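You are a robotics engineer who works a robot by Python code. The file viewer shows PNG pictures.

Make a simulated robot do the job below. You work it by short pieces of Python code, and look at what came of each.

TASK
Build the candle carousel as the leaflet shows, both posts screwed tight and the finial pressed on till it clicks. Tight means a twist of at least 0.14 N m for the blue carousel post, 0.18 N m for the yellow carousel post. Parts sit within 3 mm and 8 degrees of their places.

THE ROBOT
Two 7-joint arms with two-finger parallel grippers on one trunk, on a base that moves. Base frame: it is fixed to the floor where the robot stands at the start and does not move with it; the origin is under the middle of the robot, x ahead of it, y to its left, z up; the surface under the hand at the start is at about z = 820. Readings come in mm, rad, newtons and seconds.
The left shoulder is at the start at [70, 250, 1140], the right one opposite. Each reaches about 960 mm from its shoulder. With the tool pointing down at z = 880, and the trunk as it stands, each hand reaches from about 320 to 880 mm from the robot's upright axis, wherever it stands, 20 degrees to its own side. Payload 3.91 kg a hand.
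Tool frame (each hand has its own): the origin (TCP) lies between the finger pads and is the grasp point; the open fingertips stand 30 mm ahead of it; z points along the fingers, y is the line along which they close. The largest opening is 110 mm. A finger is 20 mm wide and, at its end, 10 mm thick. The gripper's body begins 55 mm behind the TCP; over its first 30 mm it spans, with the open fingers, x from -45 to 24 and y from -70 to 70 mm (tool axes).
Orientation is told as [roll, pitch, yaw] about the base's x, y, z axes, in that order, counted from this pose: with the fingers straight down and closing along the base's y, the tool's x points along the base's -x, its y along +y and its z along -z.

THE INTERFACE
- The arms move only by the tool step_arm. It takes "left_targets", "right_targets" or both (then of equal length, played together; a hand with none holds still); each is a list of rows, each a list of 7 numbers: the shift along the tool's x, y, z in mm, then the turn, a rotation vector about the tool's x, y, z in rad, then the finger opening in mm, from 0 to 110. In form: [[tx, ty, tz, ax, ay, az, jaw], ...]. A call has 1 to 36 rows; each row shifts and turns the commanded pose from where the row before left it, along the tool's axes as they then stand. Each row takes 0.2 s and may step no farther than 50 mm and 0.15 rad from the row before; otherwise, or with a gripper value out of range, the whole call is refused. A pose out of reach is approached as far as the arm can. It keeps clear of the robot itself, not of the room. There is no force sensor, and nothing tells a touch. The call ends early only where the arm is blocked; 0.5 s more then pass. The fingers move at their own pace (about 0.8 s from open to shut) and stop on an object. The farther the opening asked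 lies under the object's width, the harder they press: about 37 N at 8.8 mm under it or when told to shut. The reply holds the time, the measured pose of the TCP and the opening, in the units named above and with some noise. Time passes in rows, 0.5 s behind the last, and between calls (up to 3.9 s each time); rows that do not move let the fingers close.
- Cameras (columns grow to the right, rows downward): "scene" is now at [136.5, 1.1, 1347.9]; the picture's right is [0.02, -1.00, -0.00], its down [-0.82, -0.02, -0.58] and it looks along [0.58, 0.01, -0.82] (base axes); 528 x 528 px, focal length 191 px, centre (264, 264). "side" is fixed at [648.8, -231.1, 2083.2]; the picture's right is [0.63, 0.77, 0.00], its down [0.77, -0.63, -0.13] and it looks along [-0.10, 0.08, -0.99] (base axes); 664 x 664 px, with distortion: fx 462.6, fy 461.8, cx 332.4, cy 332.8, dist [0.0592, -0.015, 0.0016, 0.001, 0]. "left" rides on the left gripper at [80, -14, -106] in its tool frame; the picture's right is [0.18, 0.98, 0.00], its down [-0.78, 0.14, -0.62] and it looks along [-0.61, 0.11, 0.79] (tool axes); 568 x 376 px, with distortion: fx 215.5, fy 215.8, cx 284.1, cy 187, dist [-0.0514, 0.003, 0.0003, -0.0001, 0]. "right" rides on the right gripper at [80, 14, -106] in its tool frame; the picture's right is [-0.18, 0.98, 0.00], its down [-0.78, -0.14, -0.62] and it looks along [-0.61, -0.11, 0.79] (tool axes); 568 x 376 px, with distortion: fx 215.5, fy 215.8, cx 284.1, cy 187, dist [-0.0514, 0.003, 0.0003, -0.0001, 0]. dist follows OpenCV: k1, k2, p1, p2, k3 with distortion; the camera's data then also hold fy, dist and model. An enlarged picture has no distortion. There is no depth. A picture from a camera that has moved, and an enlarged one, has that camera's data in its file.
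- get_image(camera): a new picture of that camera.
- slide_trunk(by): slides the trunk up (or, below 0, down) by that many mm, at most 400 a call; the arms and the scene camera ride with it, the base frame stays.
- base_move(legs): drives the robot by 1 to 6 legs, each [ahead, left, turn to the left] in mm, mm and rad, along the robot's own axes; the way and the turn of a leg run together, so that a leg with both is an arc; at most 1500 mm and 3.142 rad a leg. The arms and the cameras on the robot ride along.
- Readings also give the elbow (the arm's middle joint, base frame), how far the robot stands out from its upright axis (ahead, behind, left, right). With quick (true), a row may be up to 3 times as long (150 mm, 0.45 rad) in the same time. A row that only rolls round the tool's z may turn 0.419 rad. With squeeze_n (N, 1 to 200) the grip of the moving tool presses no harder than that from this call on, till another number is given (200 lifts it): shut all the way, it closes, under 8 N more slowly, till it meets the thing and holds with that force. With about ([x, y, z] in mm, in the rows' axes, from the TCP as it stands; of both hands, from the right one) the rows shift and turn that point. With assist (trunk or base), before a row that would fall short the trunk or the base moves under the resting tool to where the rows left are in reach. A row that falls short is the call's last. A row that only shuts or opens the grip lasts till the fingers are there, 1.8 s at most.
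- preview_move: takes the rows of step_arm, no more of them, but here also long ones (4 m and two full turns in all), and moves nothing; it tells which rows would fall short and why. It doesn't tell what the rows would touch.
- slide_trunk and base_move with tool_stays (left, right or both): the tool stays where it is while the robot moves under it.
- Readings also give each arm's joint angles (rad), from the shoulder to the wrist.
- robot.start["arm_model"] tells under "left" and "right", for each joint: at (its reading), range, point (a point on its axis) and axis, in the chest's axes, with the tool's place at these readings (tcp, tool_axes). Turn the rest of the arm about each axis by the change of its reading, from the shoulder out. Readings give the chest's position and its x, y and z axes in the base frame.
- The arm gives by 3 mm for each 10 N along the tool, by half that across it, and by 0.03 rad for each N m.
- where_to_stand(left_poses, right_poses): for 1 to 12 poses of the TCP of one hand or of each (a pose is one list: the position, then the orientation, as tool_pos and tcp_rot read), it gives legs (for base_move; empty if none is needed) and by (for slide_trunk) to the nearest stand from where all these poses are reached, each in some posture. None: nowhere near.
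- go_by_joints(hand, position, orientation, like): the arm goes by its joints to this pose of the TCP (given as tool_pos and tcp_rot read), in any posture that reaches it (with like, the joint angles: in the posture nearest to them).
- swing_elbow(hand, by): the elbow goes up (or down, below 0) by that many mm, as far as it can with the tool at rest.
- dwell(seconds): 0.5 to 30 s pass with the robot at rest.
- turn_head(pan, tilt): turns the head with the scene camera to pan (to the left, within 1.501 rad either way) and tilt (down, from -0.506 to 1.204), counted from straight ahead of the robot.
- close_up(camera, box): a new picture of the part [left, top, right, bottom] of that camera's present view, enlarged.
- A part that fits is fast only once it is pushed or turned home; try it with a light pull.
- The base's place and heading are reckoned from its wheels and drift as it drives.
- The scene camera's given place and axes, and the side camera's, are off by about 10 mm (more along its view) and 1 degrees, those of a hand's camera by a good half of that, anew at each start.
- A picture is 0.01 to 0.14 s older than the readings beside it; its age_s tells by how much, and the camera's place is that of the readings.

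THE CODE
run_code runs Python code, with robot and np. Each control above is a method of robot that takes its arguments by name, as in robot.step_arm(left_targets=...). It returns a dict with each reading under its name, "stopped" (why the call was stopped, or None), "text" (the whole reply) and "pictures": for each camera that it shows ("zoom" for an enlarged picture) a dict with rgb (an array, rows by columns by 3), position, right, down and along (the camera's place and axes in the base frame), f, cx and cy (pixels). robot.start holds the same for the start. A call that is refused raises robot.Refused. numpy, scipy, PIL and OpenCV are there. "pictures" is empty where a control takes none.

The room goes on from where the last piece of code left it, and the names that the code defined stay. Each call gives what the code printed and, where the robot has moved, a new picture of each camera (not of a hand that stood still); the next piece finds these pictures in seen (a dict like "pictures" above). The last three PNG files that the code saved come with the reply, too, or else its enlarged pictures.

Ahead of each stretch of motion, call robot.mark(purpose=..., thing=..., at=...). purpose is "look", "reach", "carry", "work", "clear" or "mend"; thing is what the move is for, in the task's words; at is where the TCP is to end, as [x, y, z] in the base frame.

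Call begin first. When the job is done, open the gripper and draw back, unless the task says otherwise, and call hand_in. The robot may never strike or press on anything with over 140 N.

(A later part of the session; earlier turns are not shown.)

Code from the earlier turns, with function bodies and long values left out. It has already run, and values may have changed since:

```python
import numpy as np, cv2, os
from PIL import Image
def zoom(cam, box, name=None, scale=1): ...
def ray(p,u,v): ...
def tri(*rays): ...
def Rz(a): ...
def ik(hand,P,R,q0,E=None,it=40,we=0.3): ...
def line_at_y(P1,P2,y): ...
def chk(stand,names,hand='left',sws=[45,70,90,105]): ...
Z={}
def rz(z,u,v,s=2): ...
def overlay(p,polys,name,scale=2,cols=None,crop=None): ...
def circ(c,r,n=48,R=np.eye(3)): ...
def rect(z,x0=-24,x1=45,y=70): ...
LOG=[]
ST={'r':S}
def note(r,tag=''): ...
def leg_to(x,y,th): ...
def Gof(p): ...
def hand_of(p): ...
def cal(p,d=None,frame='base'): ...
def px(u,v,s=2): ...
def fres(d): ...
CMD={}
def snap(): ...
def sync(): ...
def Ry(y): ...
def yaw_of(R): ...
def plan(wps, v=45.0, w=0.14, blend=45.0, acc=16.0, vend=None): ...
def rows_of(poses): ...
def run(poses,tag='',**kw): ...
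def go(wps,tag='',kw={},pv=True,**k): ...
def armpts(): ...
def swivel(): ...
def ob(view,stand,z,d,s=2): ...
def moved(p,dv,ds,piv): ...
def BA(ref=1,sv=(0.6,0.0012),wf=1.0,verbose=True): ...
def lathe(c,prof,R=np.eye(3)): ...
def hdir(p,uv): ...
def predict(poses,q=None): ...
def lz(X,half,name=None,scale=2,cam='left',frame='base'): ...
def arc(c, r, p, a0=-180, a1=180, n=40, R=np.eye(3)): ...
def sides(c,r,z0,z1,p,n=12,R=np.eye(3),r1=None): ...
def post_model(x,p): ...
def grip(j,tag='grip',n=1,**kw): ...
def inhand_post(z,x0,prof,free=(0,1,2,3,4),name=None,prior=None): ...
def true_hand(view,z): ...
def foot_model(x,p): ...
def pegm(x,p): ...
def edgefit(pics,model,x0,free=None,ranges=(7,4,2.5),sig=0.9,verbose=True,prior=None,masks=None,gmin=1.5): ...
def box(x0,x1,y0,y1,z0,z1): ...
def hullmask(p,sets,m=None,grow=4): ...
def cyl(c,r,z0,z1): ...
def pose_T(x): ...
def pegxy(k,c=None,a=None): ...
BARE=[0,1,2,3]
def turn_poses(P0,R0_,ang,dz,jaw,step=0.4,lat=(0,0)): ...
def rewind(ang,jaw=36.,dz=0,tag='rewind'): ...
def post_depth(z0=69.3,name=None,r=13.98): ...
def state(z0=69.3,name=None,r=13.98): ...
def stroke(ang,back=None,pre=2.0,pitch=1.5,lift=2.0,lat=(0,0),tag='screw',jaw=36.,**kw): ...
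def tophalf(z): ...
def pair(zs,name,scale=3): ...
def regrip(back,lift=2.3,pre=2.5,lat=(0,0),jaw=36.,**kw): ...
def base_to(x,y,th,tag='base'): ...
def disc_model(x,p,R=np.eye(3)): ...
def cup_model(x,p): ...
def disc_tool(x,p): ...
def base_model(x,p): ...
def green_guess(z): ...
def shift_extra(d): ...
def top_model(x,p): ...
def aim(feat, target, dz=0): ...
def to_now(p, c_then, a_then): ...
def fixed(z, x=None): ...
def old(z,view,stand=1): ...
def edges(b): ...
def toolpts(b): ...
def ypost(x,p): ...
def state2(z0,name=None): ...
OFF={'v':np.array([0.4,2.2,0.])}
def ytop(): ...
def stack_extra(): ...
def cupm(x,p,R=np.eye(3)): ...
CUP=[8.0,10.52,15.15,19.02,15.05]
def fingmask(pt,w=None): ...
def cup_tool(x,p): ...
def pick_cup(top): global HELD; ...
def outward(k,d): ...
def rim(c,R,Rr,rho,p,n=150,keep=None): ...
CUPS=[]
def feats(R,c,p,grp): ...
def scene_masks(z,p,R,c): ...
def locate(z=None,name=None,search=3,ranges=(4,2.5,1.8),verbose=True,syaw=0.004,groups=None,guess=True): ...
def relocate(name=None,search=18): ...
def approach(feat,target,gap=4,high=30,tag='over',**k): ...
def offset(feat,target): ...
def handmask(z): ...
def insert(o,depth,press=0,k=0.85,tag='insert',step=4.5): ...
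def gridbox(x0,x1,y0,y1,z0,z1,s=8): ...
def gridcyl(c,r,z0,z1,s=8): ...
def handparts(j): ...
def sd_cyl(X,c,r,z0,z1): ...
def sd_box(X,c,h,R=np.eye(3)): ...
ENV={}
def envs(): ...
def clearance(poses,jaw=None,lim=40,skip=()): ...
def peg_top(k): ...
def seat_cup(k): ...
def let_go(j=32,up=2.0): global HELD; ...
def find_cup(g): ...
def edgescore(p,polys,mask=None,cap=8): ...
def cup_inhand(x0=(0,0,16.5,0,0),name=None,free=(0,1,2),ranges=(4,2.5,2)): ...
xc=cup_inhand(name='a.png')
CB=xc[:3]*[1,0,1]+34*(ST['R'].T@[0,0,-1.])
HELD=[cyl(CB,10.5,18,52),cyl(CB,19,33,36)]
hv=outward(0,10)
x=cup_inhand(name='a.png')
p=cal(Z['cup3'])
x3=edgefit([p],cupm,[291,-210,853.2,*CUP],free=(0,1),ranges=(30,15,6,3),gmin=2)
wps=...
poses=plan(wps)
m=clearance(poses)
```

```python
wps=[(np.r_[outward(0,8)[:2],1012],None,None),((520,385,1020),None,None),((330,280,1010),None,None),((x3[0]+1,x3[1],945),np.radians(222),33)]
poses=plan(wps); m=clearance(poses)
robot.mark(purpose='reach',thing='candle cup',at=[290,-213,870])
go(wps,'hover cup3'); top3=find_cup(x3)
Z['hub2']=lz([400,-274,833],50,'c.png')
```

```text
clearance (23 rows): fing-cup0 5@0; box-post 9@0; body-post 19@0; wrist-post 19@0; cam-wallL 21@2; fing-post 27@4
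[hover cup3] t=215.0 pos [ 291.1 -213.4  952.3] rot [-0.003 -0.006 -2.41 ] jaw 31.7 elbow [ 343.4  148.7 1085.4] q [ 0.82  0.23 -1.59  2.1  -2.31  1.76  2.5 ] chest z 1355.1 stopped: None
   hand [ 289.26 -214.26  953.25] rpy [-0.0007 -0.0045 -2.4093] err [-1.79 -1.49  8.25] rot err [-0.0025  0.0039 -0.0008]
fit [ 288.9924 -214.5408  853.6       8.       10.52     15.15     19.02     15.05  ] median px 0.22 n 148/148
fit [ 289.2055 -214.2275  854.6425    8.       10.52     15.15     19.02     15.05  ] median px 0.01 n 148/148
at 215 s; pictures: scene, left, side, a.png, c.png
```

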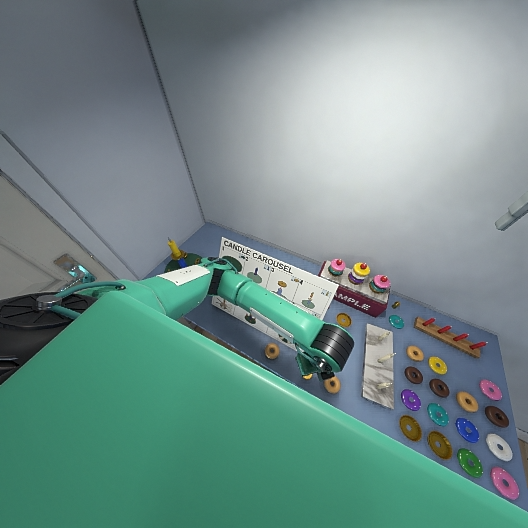

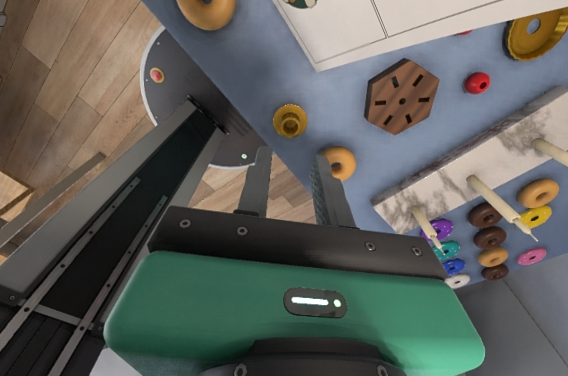

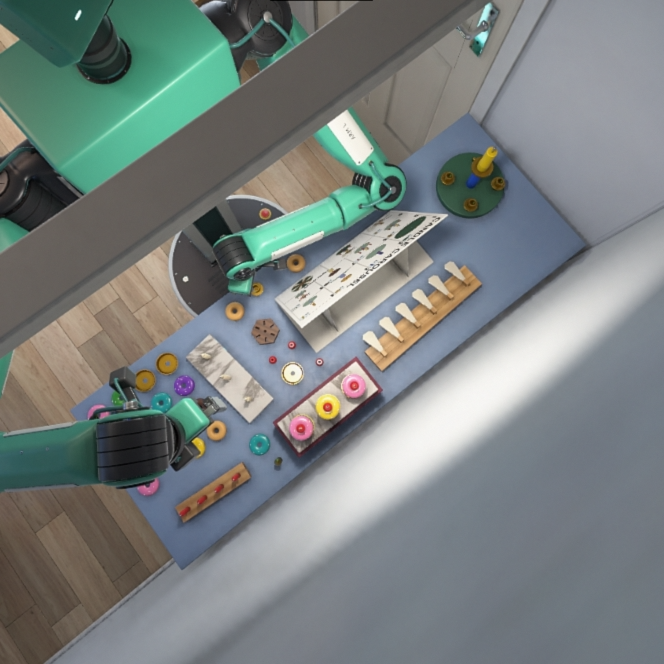

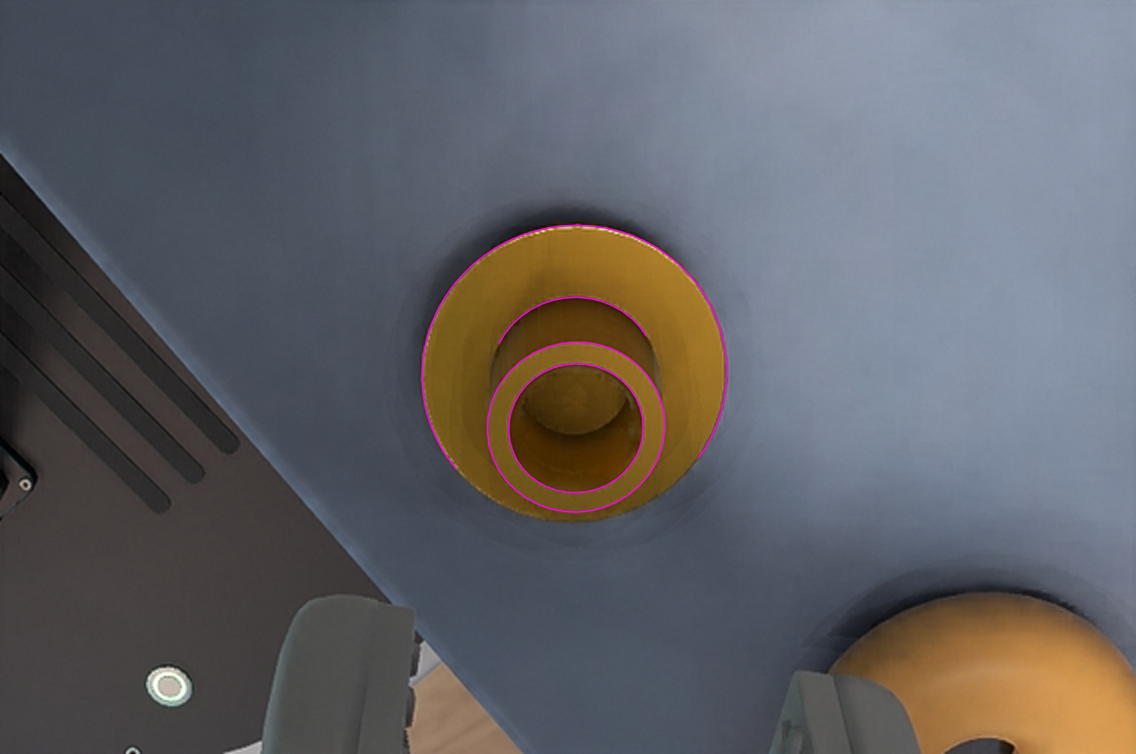

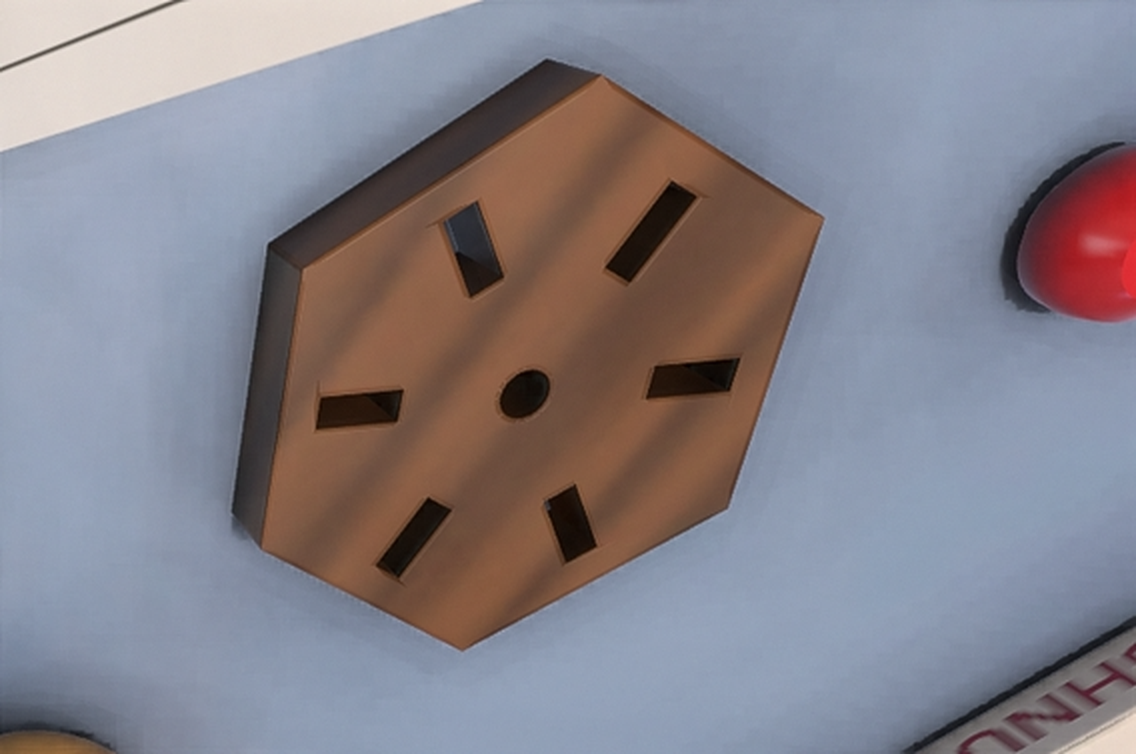

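```python
robot.mark(purpose='reach',thing='candle cup',at=[float(v) for v in top3+[0,0,16.5]])
def pick_cup(top):
    global HELD
    P=CMD['P']+(top-ST['P'])+[0,0,17.0]
    go([(np.r_[P[:2],P[2]+35],None,33),(P,None,32)],'at cup',v=30,acc=12,vend=3)
    x=cup_inhand(name='a.png')
    if abs(x[0])<3 and abs(x[1])<3 and 14.5<x[2]<20:
        grip(0,'grip cup',squeeze_n=25); HELD=[cyl([0,0],10.5,16,52),cyl([0,0],19,31,35)]
        return cup_inhand(name='a.png')
    print('NOT GRIPPED')
xc=pick_cup(top3)
CB=xc[:3]*[1,0,1]+34*(ST['R'].T@[0,0,-1.]); print(CB)
hv=outward(1,10); hv[2]=990
wps=[(CMD['P']+[0,10,80],None,None),((320,200,1010),np.radians(262),None),((345,420,1010),np.radians(305),None),(hv,np.radians(318),None)]
poses=plan(wps); m=clearance(poses); predict(poses)
```

```text
[at cup] t=216.3 pos [ 291.1 -214.4  869.2] rot [-0.003 -0.005 -2.41 ] jaw 31.7 elbow [ 322.5  156.5 1068.5] q [ 0.75  0.25 -1.68  1.94 -2.43  1.59  2.43] chest z 1355.3 stopped: None
   hand [ 288.66 -212.89  869.23] rpy [-0.0036 -0.0035 -2.4106] err [-2.34 -0.15  5.84] rot err [ 0.0004  0.005  -0.002 ]
fit [ 0.4441 -0.067  15.8898  0.      0.    ] median px 0.20 n 121/148
[grip cup] t=217.3 pos [ 290.2 -214.2  869.3] rot [-0.003 -0.005 -2.41 ] jaw 20.4 elbow [ 322.5  156.5 1068.5] q [ 0.75  0.25 -1.68  1.95 -2.43  1.59  2.44] chest z 1355.2 stopped: None
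   hand [ 289.11 -213.68  868.48] rpy [-0.0008 -0.0036 -2.4096] err [-1.89 -0.94  5.09] rot err [-0.0018  0.0032 -0.0011]
fit [ 0.9364 -0.0733 15.9932  0.      0.    ] median px 0.23 n 96/148
[ 1.06  0.03 49.99]
clearance (21 rows): box-post 26@19; held-leaflet 31@0; body-post 31@17; fing-leaflet 35@0; held-post 36@19
predict: end q [ 0.82  1.59 -1.31  1.57 -1.55  1.08  2.35] err 0.0 elbow [  59.67  466.87 1352.72] leaflet clearance end 319 min 170 q7 range 2.34 2.56
at 217 s; pictures: scene, left, side, a.png
```

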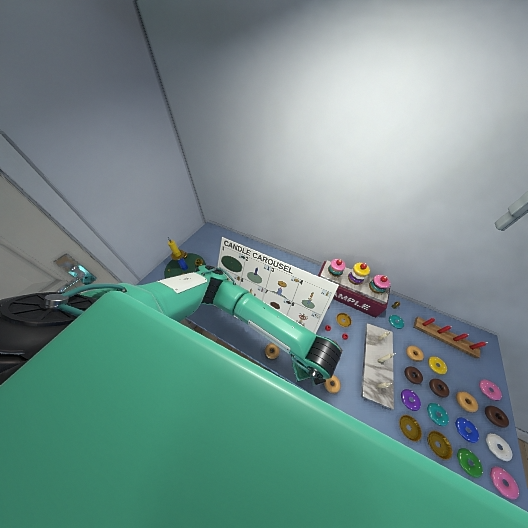

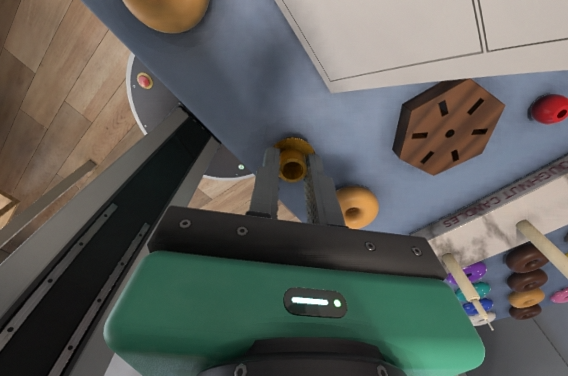

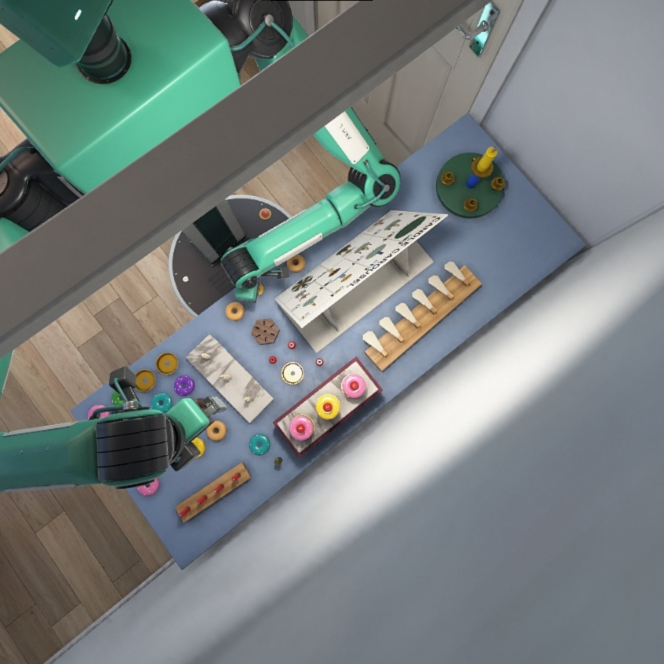

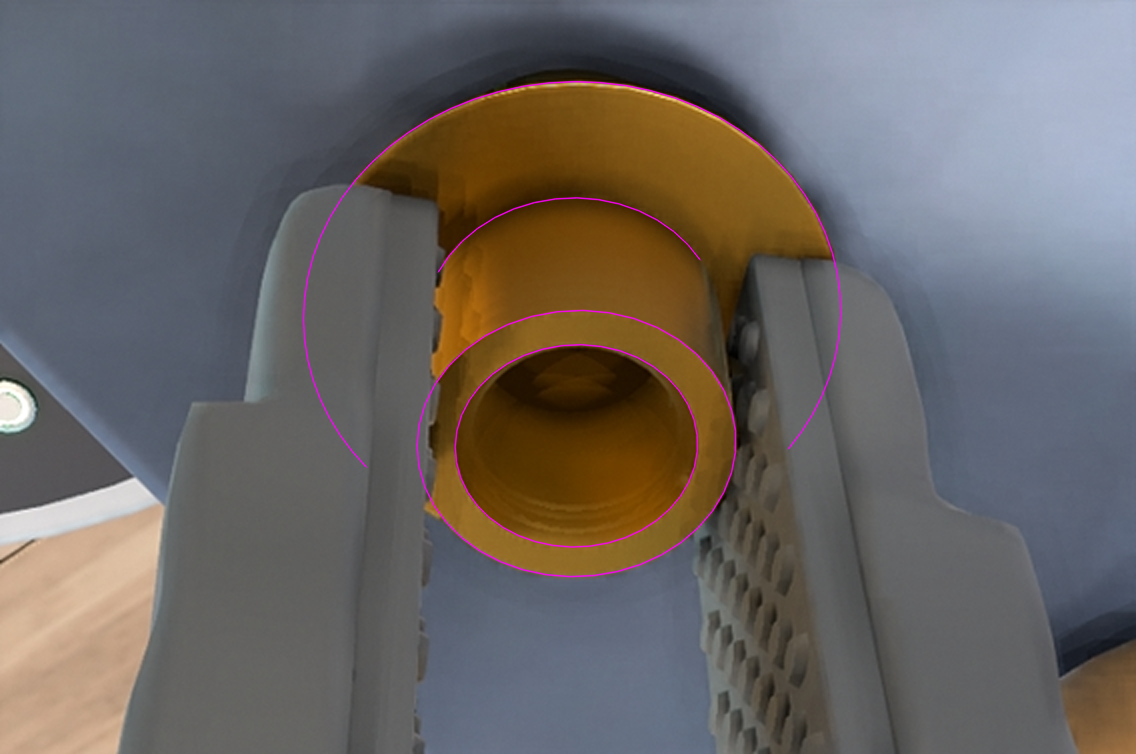

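```python
Z['hub3']=lz([400,-274,833],50)
robot.mark(purpose='carry',thing='candle cup',at=[float(v) for v in pegxy(1)+[0,0,CB[2]]])
go(wps,'hover peg'); OFF['v']=np.zeros(3); locate(name='b.png',search=5); x=cup_inhand(name='a.png')
```

```text
[hover peg] t=222.7 pos [384.7 505.1 991.6] rot [-0.006  0.002 -0.732] jaw 20.2 elbow [  55.4  466.4 1354.5] q [ 0.81  1.6  -1.3   1.59 -1.55  1.09  2.36] chest z 1356.6 stopped: None
   hand [382.47 503.83 991.7 ] rpy [-0.0077  0.0012 -0.7334] err [-2.88 -1.24  1.7 ] rot err [-0.0049  0.006  -0.0004]
  true hand [385.47 505.93 990.07]  minus cmd [0.13 0.87 0.07] rot-cmd [-0.0039  0.0042  0.0007] | fit z 839.60 tilt -0.0010 0.0018
fit [ 1.0846 -0.1113 15.8153  0.      0.    ] median px 0.20 n 95/148
at 223 s; pictures: scene, left, side, b.png, a.png
```

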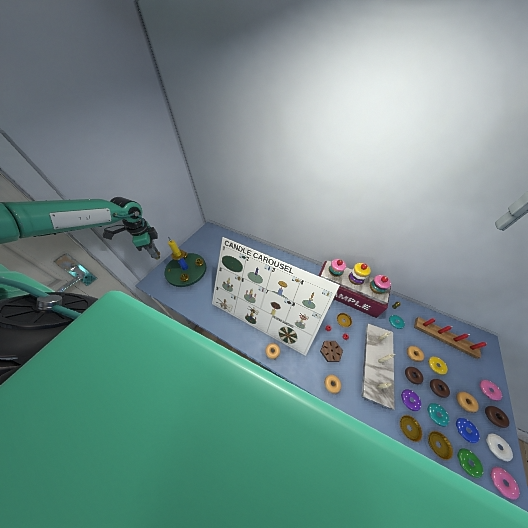

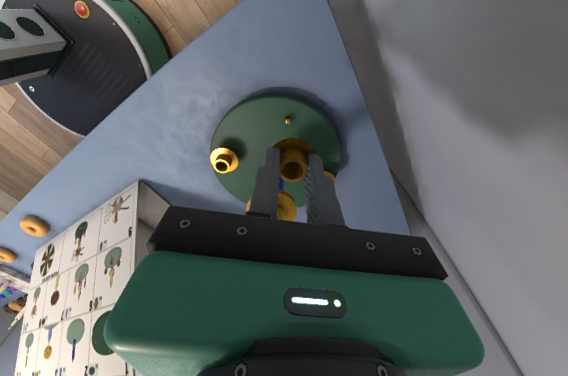

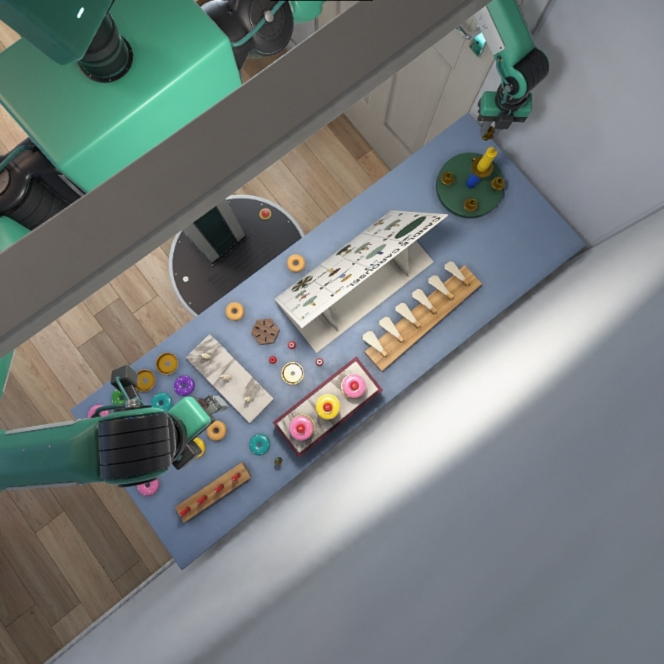

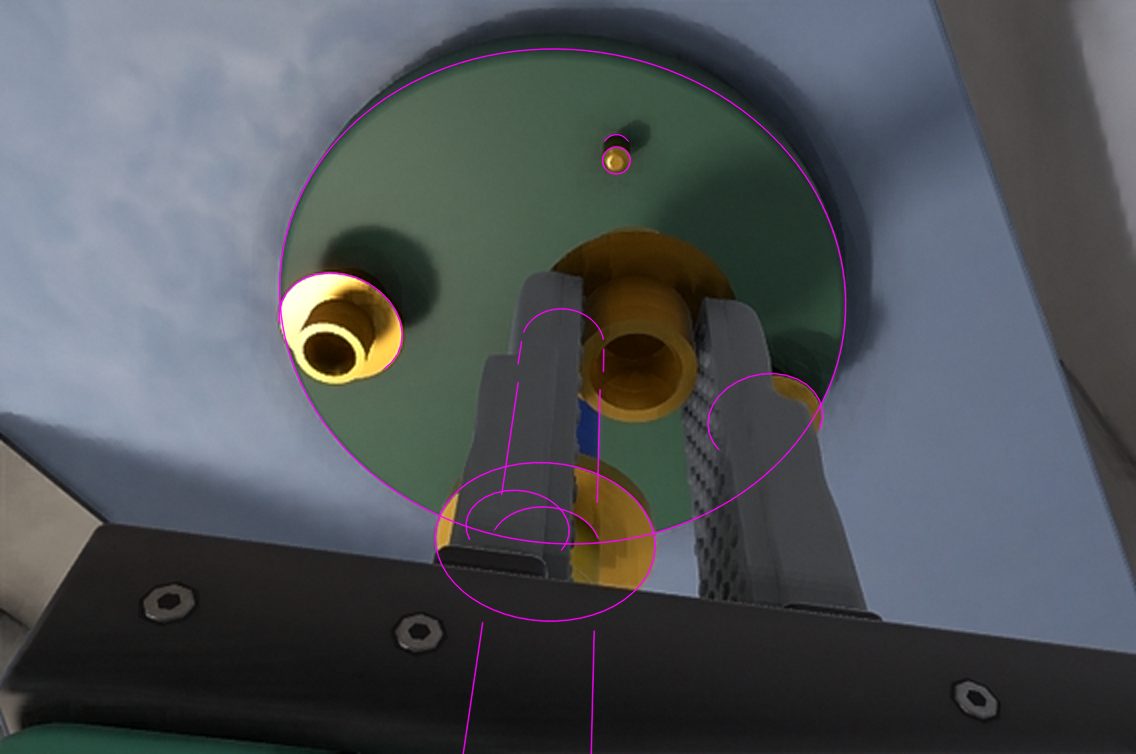

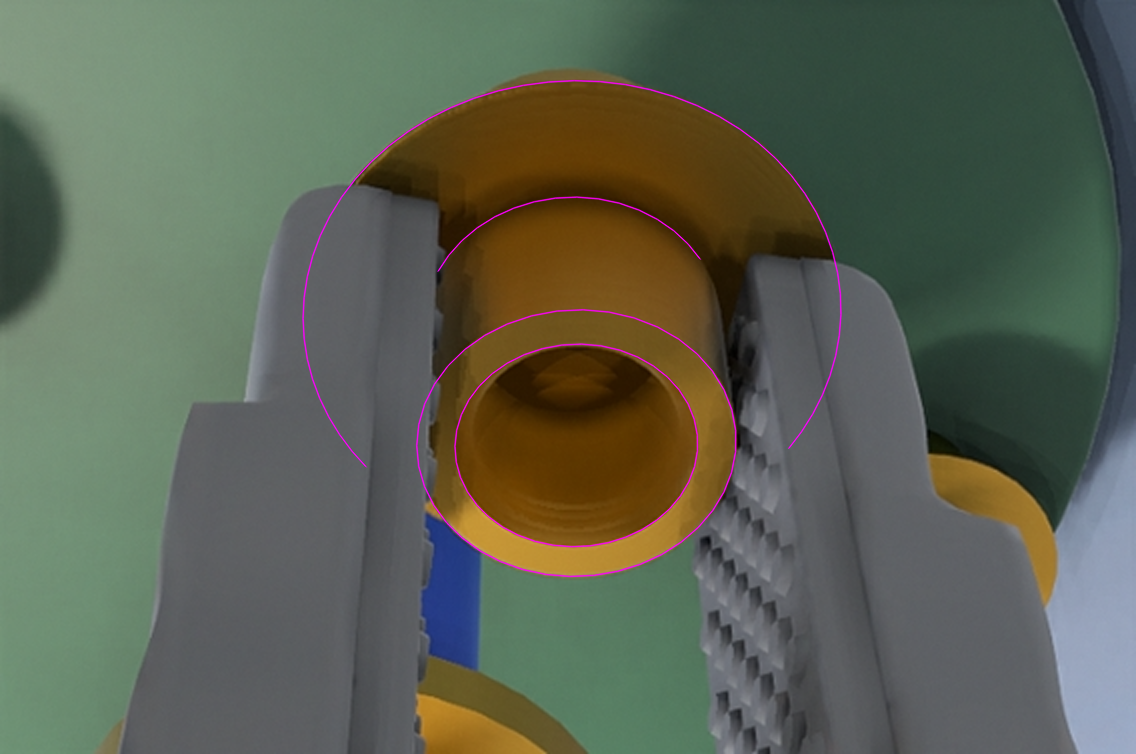

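```python
t=seat_cup(1)
if t is not None and abs(t[2]-34)<0.8:
    let_go(); BARE.remove(1); CUPS.append(1)
    locate(name='b.png'); x=cup_inhand(name='a.png'); print('cup top',ST['Th']+ST['Rt']@x[:3]-pegxy(1))
print(robot.start.keys())
```

```text
[over] t=224.5 pos [392.  495.9 903.7] rot [-0.006  0.002 -0.732] jaw 20.2 elbow [  93.4  466.2 1310.8] q [ 0.72  1.47 -1.35  1.47 -1.59  0.95  2.38] chest z 1356.6 stopped: None
   hand [390.15 494.54 904.46] rpy [-0.0091  0.0027 -0.7331] err [-2.95 -1.89  1.54] rot err [-0.005   0.0081 -0.0001]
  true hand [393.49 497.32 903.18]  minus cmd [0.39 0.89 0.26] rot-cmd [-0.0046  0.007  -0.0003] | fit z 839.25 tilt -0.0004 0.0011
  feature minus target [ 0.12 -0.01  4.19]
[insert] t=225.8 pos [391.9 494.9 890.1] rot [-0.005  0.002 -0.729] jaw 20.2 elbow [  98.   465.2 1303.2] q [ 0.7   1.45 -1.35  1.44 -1.59  0.92  2.37] chest z 1356.7 stopped: None
   hand [391.93 495.   888.31] rpy [-0.0038  0.0042 -0.7326] err [-1.06 -1.44  3.58] rot err [-0.0001  0.0057  0.0004]
  true hand [393.67 497.   888.17]  minus cmd [0.67 0.56 3.43] rot-cmd [-0.0002  0.0056  0.0007] | fit z 838.14 tilt 0.0002 0.0000
fit [ 1.0323 -0.0799 15.8701  0.      0.    ] median px 0.21 n 95/148
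cup top [ 0.51 -0.2  34.3 ]
[open] t=226.5 pos [391.  494.3 889.8] rot [-0.005  0.    -0.733] jaw 32.2 elbow [  96.6  463.8 1309.9] q [ 0.7   1.45 -1.35  1.45 -1.6   0.92  2.38] chest z 1356.6 stopped: None
   hand [389.44 494.38 889.79] rpy [-0.0039  0.0032 -0.7319] err [-3.55 -2.06  3.06] rot err [-0.0007  0.005   0.0012]
  true hand [393.08 496.   888.76]  minus cmd [ 0.09 -0.44  2.02] rot-cmd [-0.0011  0.0031 -0.0024] | fit z 838.93 tilt 0.0003 0.0018
fit [ 1.4616  1.027  16.6161  0.      0.    ] median px 0.24 n 125/148
cup top [ 0.39 -0.1  34.14]
dict_keys(['stopped', 'text', 't', 'left_tool_pos', 'left_tcp_rot', 'left_grip_width', 'left_joint angles', 'left_elbow', 'right_tool_pos', 'right_tcp_rot', 'right_grip_width', 'right_joint angles', 'right_elbow', 'trunk travel left (down, up)', 'robot x, y, heading', 'stands out', 'chest position', 'chest axes', 'head pan, tilt', 'pictures', 'arm_model'])
at 227 s; pictures: scene, left, side, b.png, a.png
```

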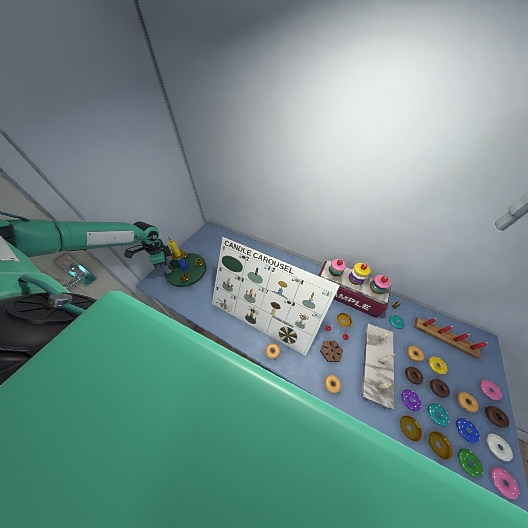

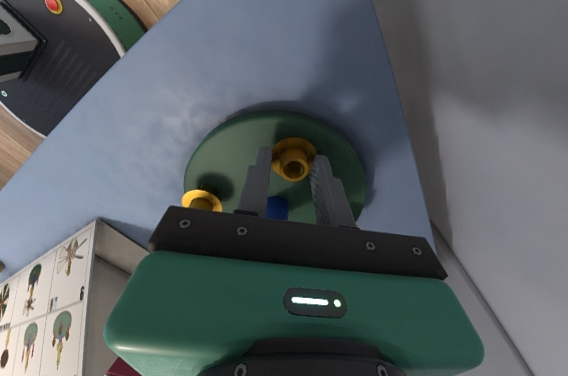

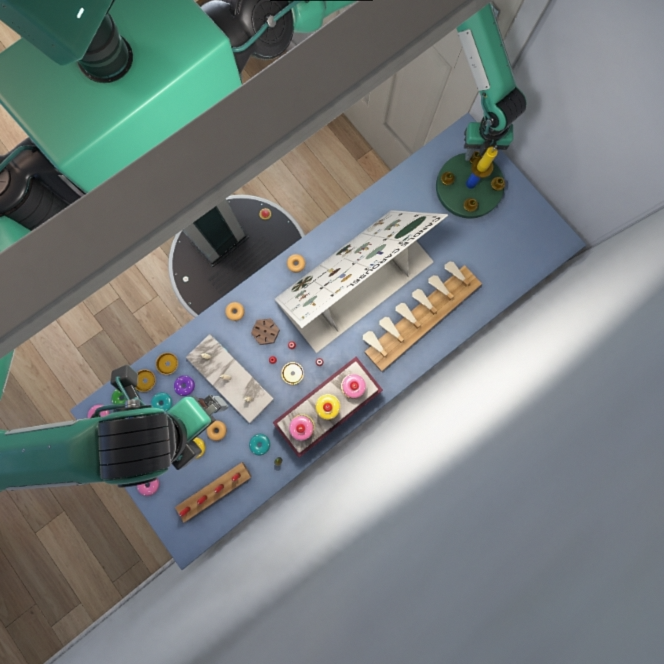

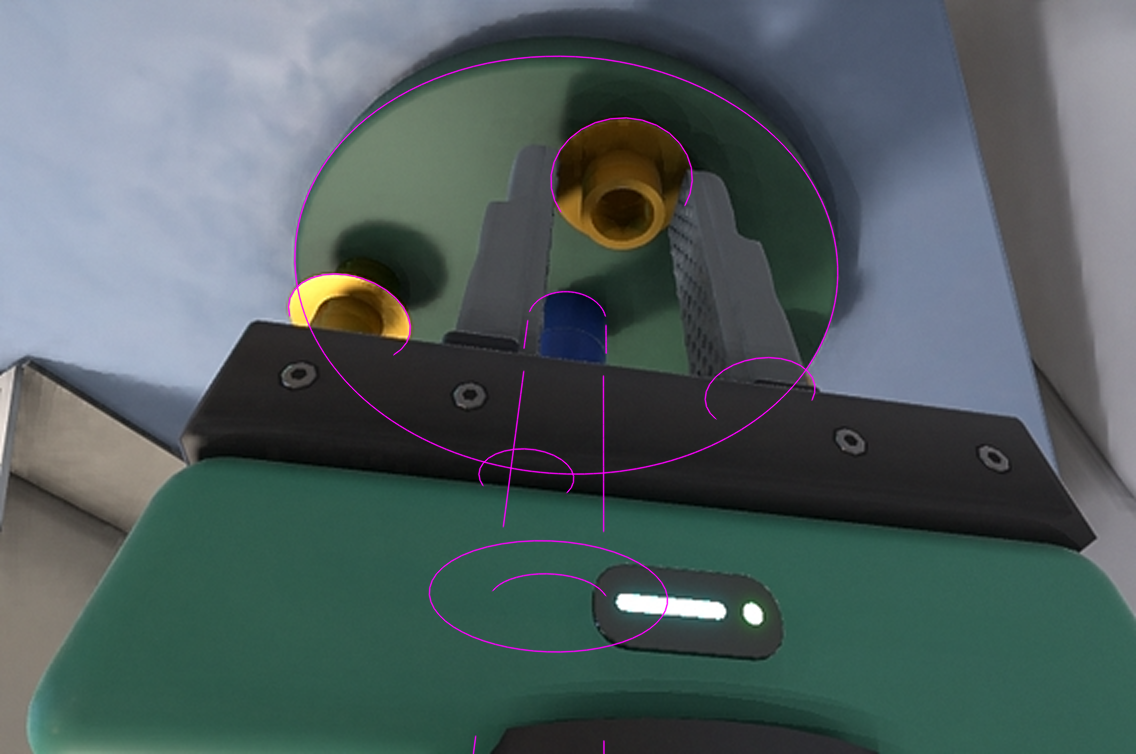

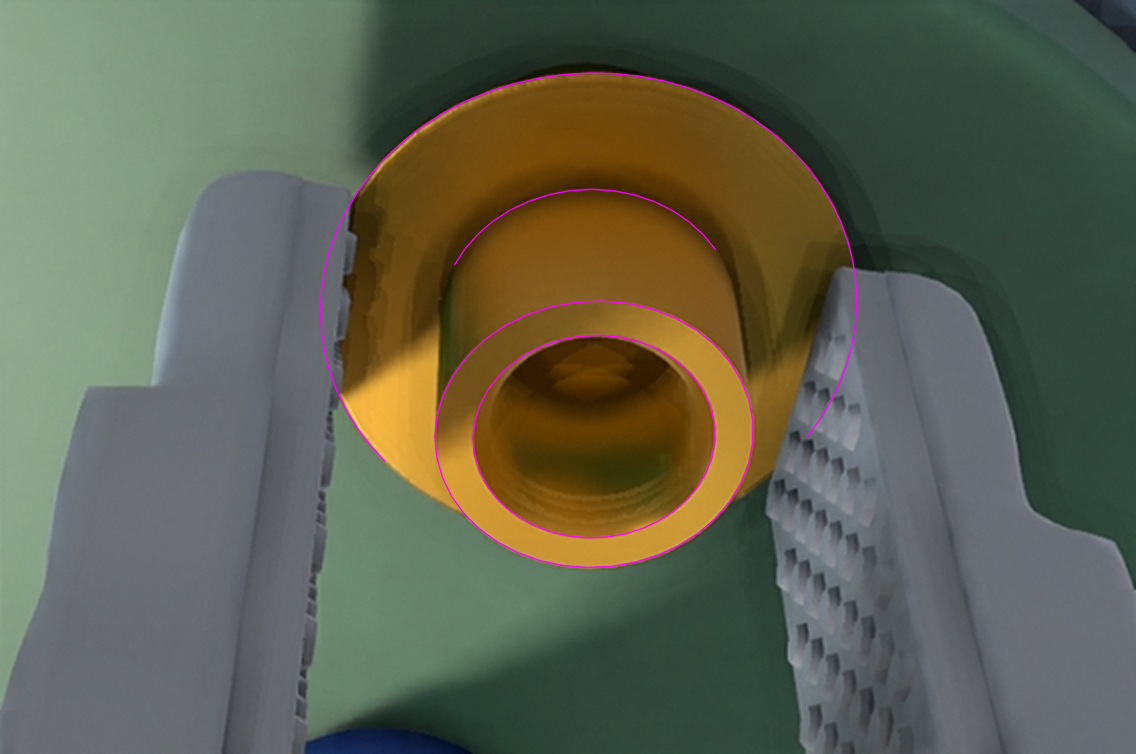

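```python
CUPOFF={2:np.array([.3,.2,0]),3:np.array([-.25,-.45,0]),0:np.array([.3,-.6,0]),1:np.array([.4,-.1,0])}
for k,n in (('f6_cand','a.png'),('f2_cand','b.png')):
    Image.fromarray(cv2.resize(Z[k]['rgb'],None,fx=2,fy=2,interpolation=cv2.INTER_CUBIC)).save(n); print(k,hand_of(Z[k])[0])
ENV['sample']=lambda X:sd_box(X,np.array([662.,-265,930]),np.array([55,140,112]))
wps=[(np.r_[outward(1,10)[:2],1000],None,None),((400,420,1150),np.radians(305),None),((520,200,1195),np.radians(280),None),((565,-86,1195),np.radians(255),26)]
poses=plan(wps); m=clearance(poses); predict(poses); print(swivel())
for l in LOG[-60:]:
    r=l[1]
    if r['robot x, y, heading'][2]<-0.3: print(l[0],r['left_tool_pos'],r['left_tcp_rot'][2],r['left_elbow'],r['left_joint angles'],r['robot x, y, heading'])
```

```text
f6_cand [ 528.2  -678.45  851.13]
f2_cand [ 555.4  -676.92  965.62]
clearance (21 rows): fing-cup1 5@0; box-post 10@0; body-post 19@0; wrist-post 21@0; fing-post 29@5
predict: end q [ 1.3   0.43 -1.15  1.73 -1.77  1.91  2.49] err 0.0 elbow [ 415.2   231.23 1265.58] leaflet clearance end 198 min 198 q7 range 2.37 2.54
(np.float64(63.284123850194604), np.float64(296.34224980291657))
hover disc [557.0, -678.6, 965.7] 1.569 [583.7, -309.7, 1203.5] [1.173, 0.15, -1.524, 1.328, -1.944, 1.464, 0.127] [60.9, -346.6, -0.515]
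down to disc [559.8, -683.3, 858.0] 1.567 [549.3, -327.3, 1160.3] [1.051, 0.066, -1.588, 1.079, -2.007, 1.292, 0.016] [60.9, -346.6, -0.515]
over disc [530.1, -678.4, 874.7] 1.572 [556.4, -318.9, 1162.9] [1.059, 0.094, -1.6, 1.218, -2.032, 1.333, 0.131] [60.9, -346.7, -0.515]
at disc [529.8, -679.2, 852.3] 1.571 [549.4, -325.2, 1155.2] [1.033, 0.077, -1.613, 1.166, -2.042, 1.297, 0.108] [60.9, -346.6, -0.515]
grip disc [529.9, -678.8, 852.1] 1.57 [546.4, -321.3, 1152.0] [1.031, 0.08, -1.611, 1.169, -2.044, 1.293, 0.108] [60.9, -346.6, -0.515]
lift disc [592.1, -560.9, 1185.4] 1.664 [642.5, -196.2, 1312.5] [1.433, 0.476, -1.342, 1.756, -1.662, 1.751, 0.291] [60.8, -346.6, -0.515]
base [613.3, -509.5, 1187.1] -0.679 [637.5, -144.8, 1310.0] [1.419, 0.602, -1.314, 1.836, -1.644, 1.766, -2.114] [63.4, -353.8, -0.497]
hover cup 4 [573.8, -601.1, 949.4] -0.594 [602.6, -234.0, 1195.8] [1.141, 0.335, -1.539, 1.527, -1.972, 1.447, -2.028] [63.5, -353.7, -0.497]
at cup [575.2, -600.8, 869.8] -0.601 [577.9, -241.6, 1166.3] [1.052, 0.295, -1.595, 1.382, -2.033, 1.319, -2.093] [63.5, -353.7, -0.497]
grip cup [575.5, -601.1, 869.4] -0.599 [577.9, -241.6, 1166.3] [1.052, 0.295, -1.595, 1.386, -2.037, 1.318, -2.089] [63.5, -353.7, -0.497]
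lift cup [598.7, -557.3, 1197.0] -0.55 [639.5, -193.8, 1326.2] [1.482, 0.483, -1.367, 1.747, -1.618, 1.744, -1.941] [63.5, -353.7, -0.497]
at 227 s; pictures: a.png, b.png
```

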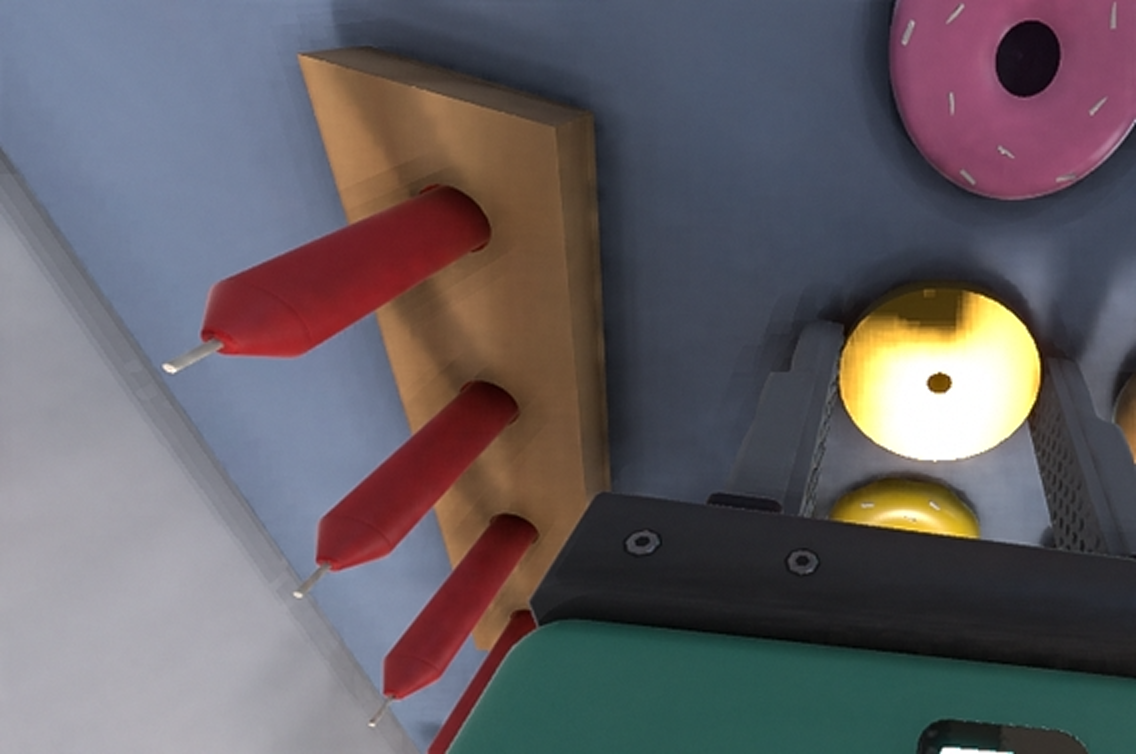

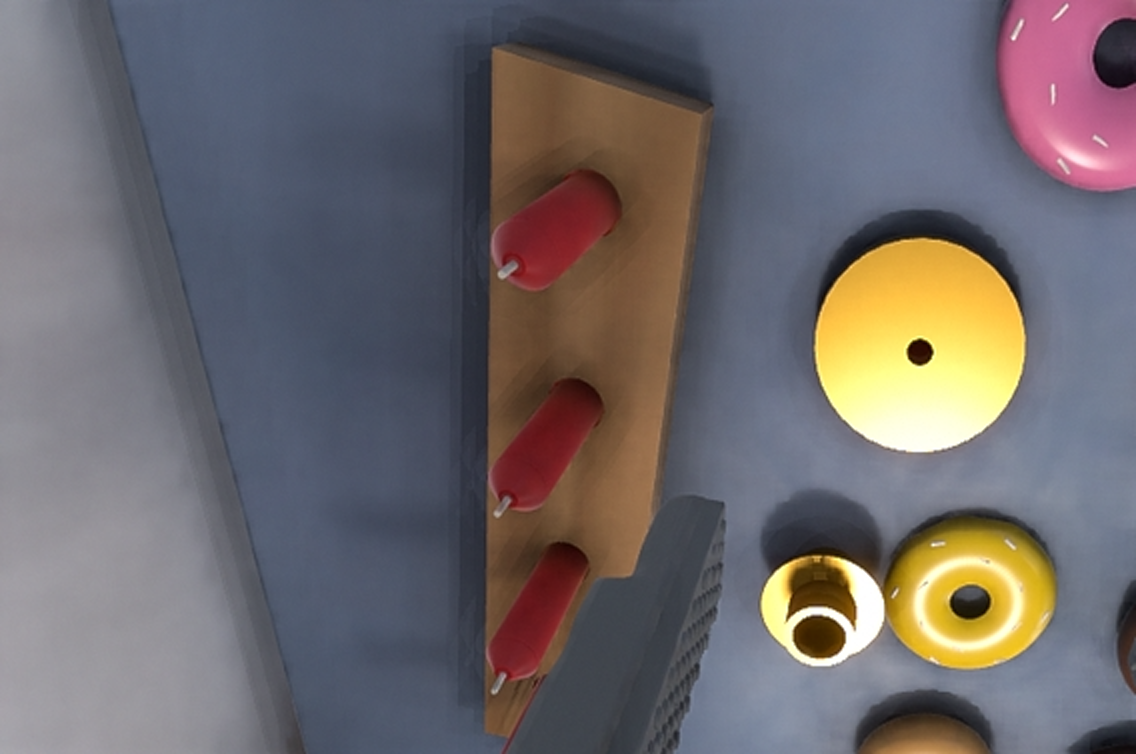

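```python
def predict(poses,q=None):
    r=ST['r']; C=np.array(r['chest position']); A=np.array(r['chest axes']).T
    q=np.array(r['left_joint angles']) if q is None else q; qs=[]; W={}
    E=envs(); s=np.linspace(0,1,25)[:,None]
    for P,R,j in poses:
        q,e,pts=ik('left',A.T@(P-C),A.T@R,q,it=12); p=C+pts@A.T; qs.append(q)
        X=np.r_[p[1]+(p[3]-p[1])*s,p[3]+(p[5]-p[3])*s]
        for n in E:
            if n in('leaflet','sample','post','wallL','wallB','fan'): W[n]=min(W.get(n,1e9),E[n](X).min())
    qs=np.array(qs)
    print('predict: end q',q,'err %.1f'%e,'elbow',p[3],'arm centreline to',{k:round(v) for k,v in W.items()},'q7 range',qs[:,6].min().round(2),qs[:,6].max().round(2))
    return q
STAND_F=(60,-350,np.radians(-29)); STAND_H=(0,-185,np.radians(3))
robot.mark(purpose='reach',thing='candle',at=[657,-557,885])
go(wps,'lift')
base_to(*STAND_F)
wps=[((657,-557,985),np.radians(228),26)]
poses=plan(wps); clearance(poses,skip=('post',)); predict(poses+[(np.array([657,-557,885.]),Ry(np.radians(228)),26)])
```

```text
[lift] t=232.1 pos [ 563.9  -85.7 1200.1] rot [-0.005 -0.005 -1.831] jaw 26.1 elbow [ 416.   250.9 1326.8] q [ 1.47  0.49 -1.35  1.76 -1.63  1.75  2.53] chest z 1358.3 stopped: None
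   hand [ 562.85  -86.22 1199.69] rpy [-0.0039 -0.0043 -1.8332] err [-2.15 -0.22  4.69] rot err [-0.0031  0.0049 -0.0006]
[base] t=234.6 pos [ 602.7 -549.6 1199.2] rot [-0.005 -0.006 -2.361] jaw 26.1 elbow [ 646.7 -186.6 1324.6] q [ 1.47  0.49 -1.35  1.76 -1.63  1.75  2.53] chest z 1357.1 stopped: None
   robot [66.5, -348.6, -0.497]
   cmd carried [ 606.17 -550.71 1195.  ] -2.3606 measured [ 602.38 -548.28 1199.39] [-0.0056 -0.0045 -2.3606]
clearance (8 rows): 
predict: end q [ 1.09  0.39 -1.56  1.31 -1.97  1.3   2.31] err 0.0 elbow [ 604.81 -206.28 1182.83] arm centreline to {'leaflet': 125, 'wallL': 787, 'wallB': 118, 'post': 667, 'sample': 76} q7 range 2.31 2.52
at 235 s; pictures: scene, right, left, side
```

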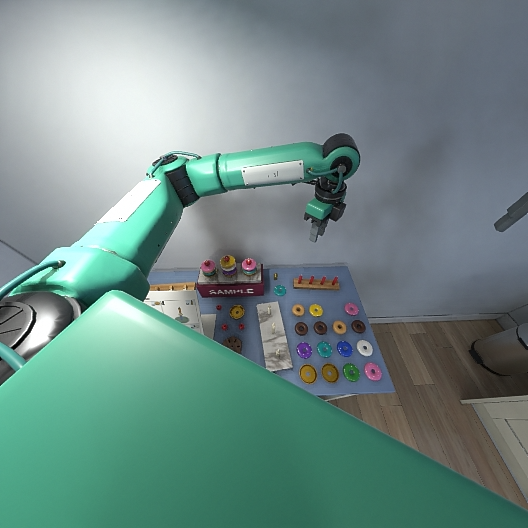

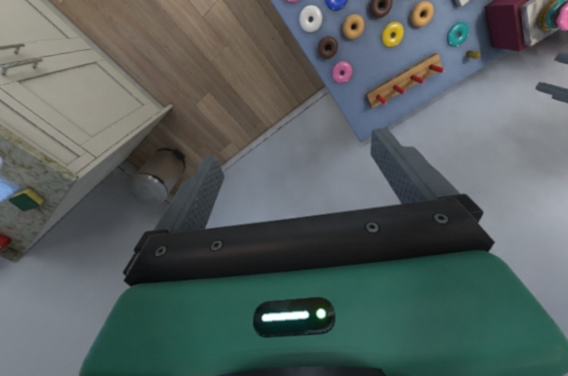

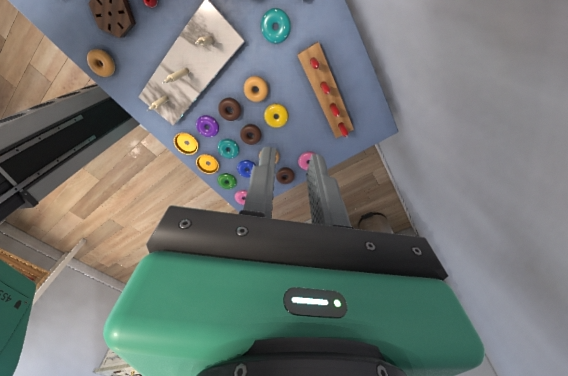

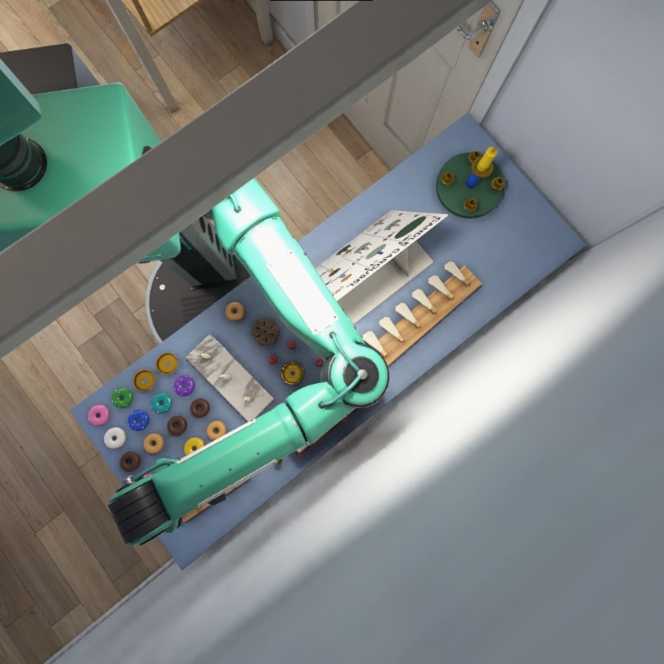

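```python
p6=cal(Z['f6_cand']); p2=cal(Z['f2_cand'])
tipw,e=tri(ray(p6,*px(169,368)),ray(p2,*px(502,274))); print('wick tip',tipw,e)
def candm(x,p,R=np.eye(3),lo=None):
    # x: shoulder centre (3), r, cone height, cone top r, wick top, visible length
    c=np.array(x[:3]); e=R[:,2]; L=x[7] if lo is None else lo
    return [*sides(c,x[3],-L+2,-2,p,16,R),*sides(c,x[3],0.8,x[4]-.8,p,8,R,r1=x[5]),arc(c,x[3],p,-70,70,14,R),arc(c-e*L,x[3],p,-70,70,14,R),*sides(c,0.9,x[4]+1,x[6]-1,p,6,R),circ(c+e*x[6],0.9,10,R)]
x=np.array([tipw[0],tipw[1],tipw[2]-16,7,9,2.5,16,45])
x=edgefit([p6,p2],candm,x,ranges=(10,6,3,2))
overlay(p6,candm(x,p6),'a.png'); overlay(p2,candm(x,p2),'b.png')
z=lz([650,-600,870],110,'c.png'); Z['cand_hi']=z
```

```text
wick tip [ 640.92 -706.83  899.38] [0.4513069921142544, 0.4513069921144033]
fit [ 6.3708e+02 -7.0991e+02  8.8634e+02  6.1279e+00 -4.1029e+19  2.5189e+19  1.6028e+01  4.4337e+01] median px 0.25 n 129/198
at 235 s; pictures: a.png, b.png, c.png
```

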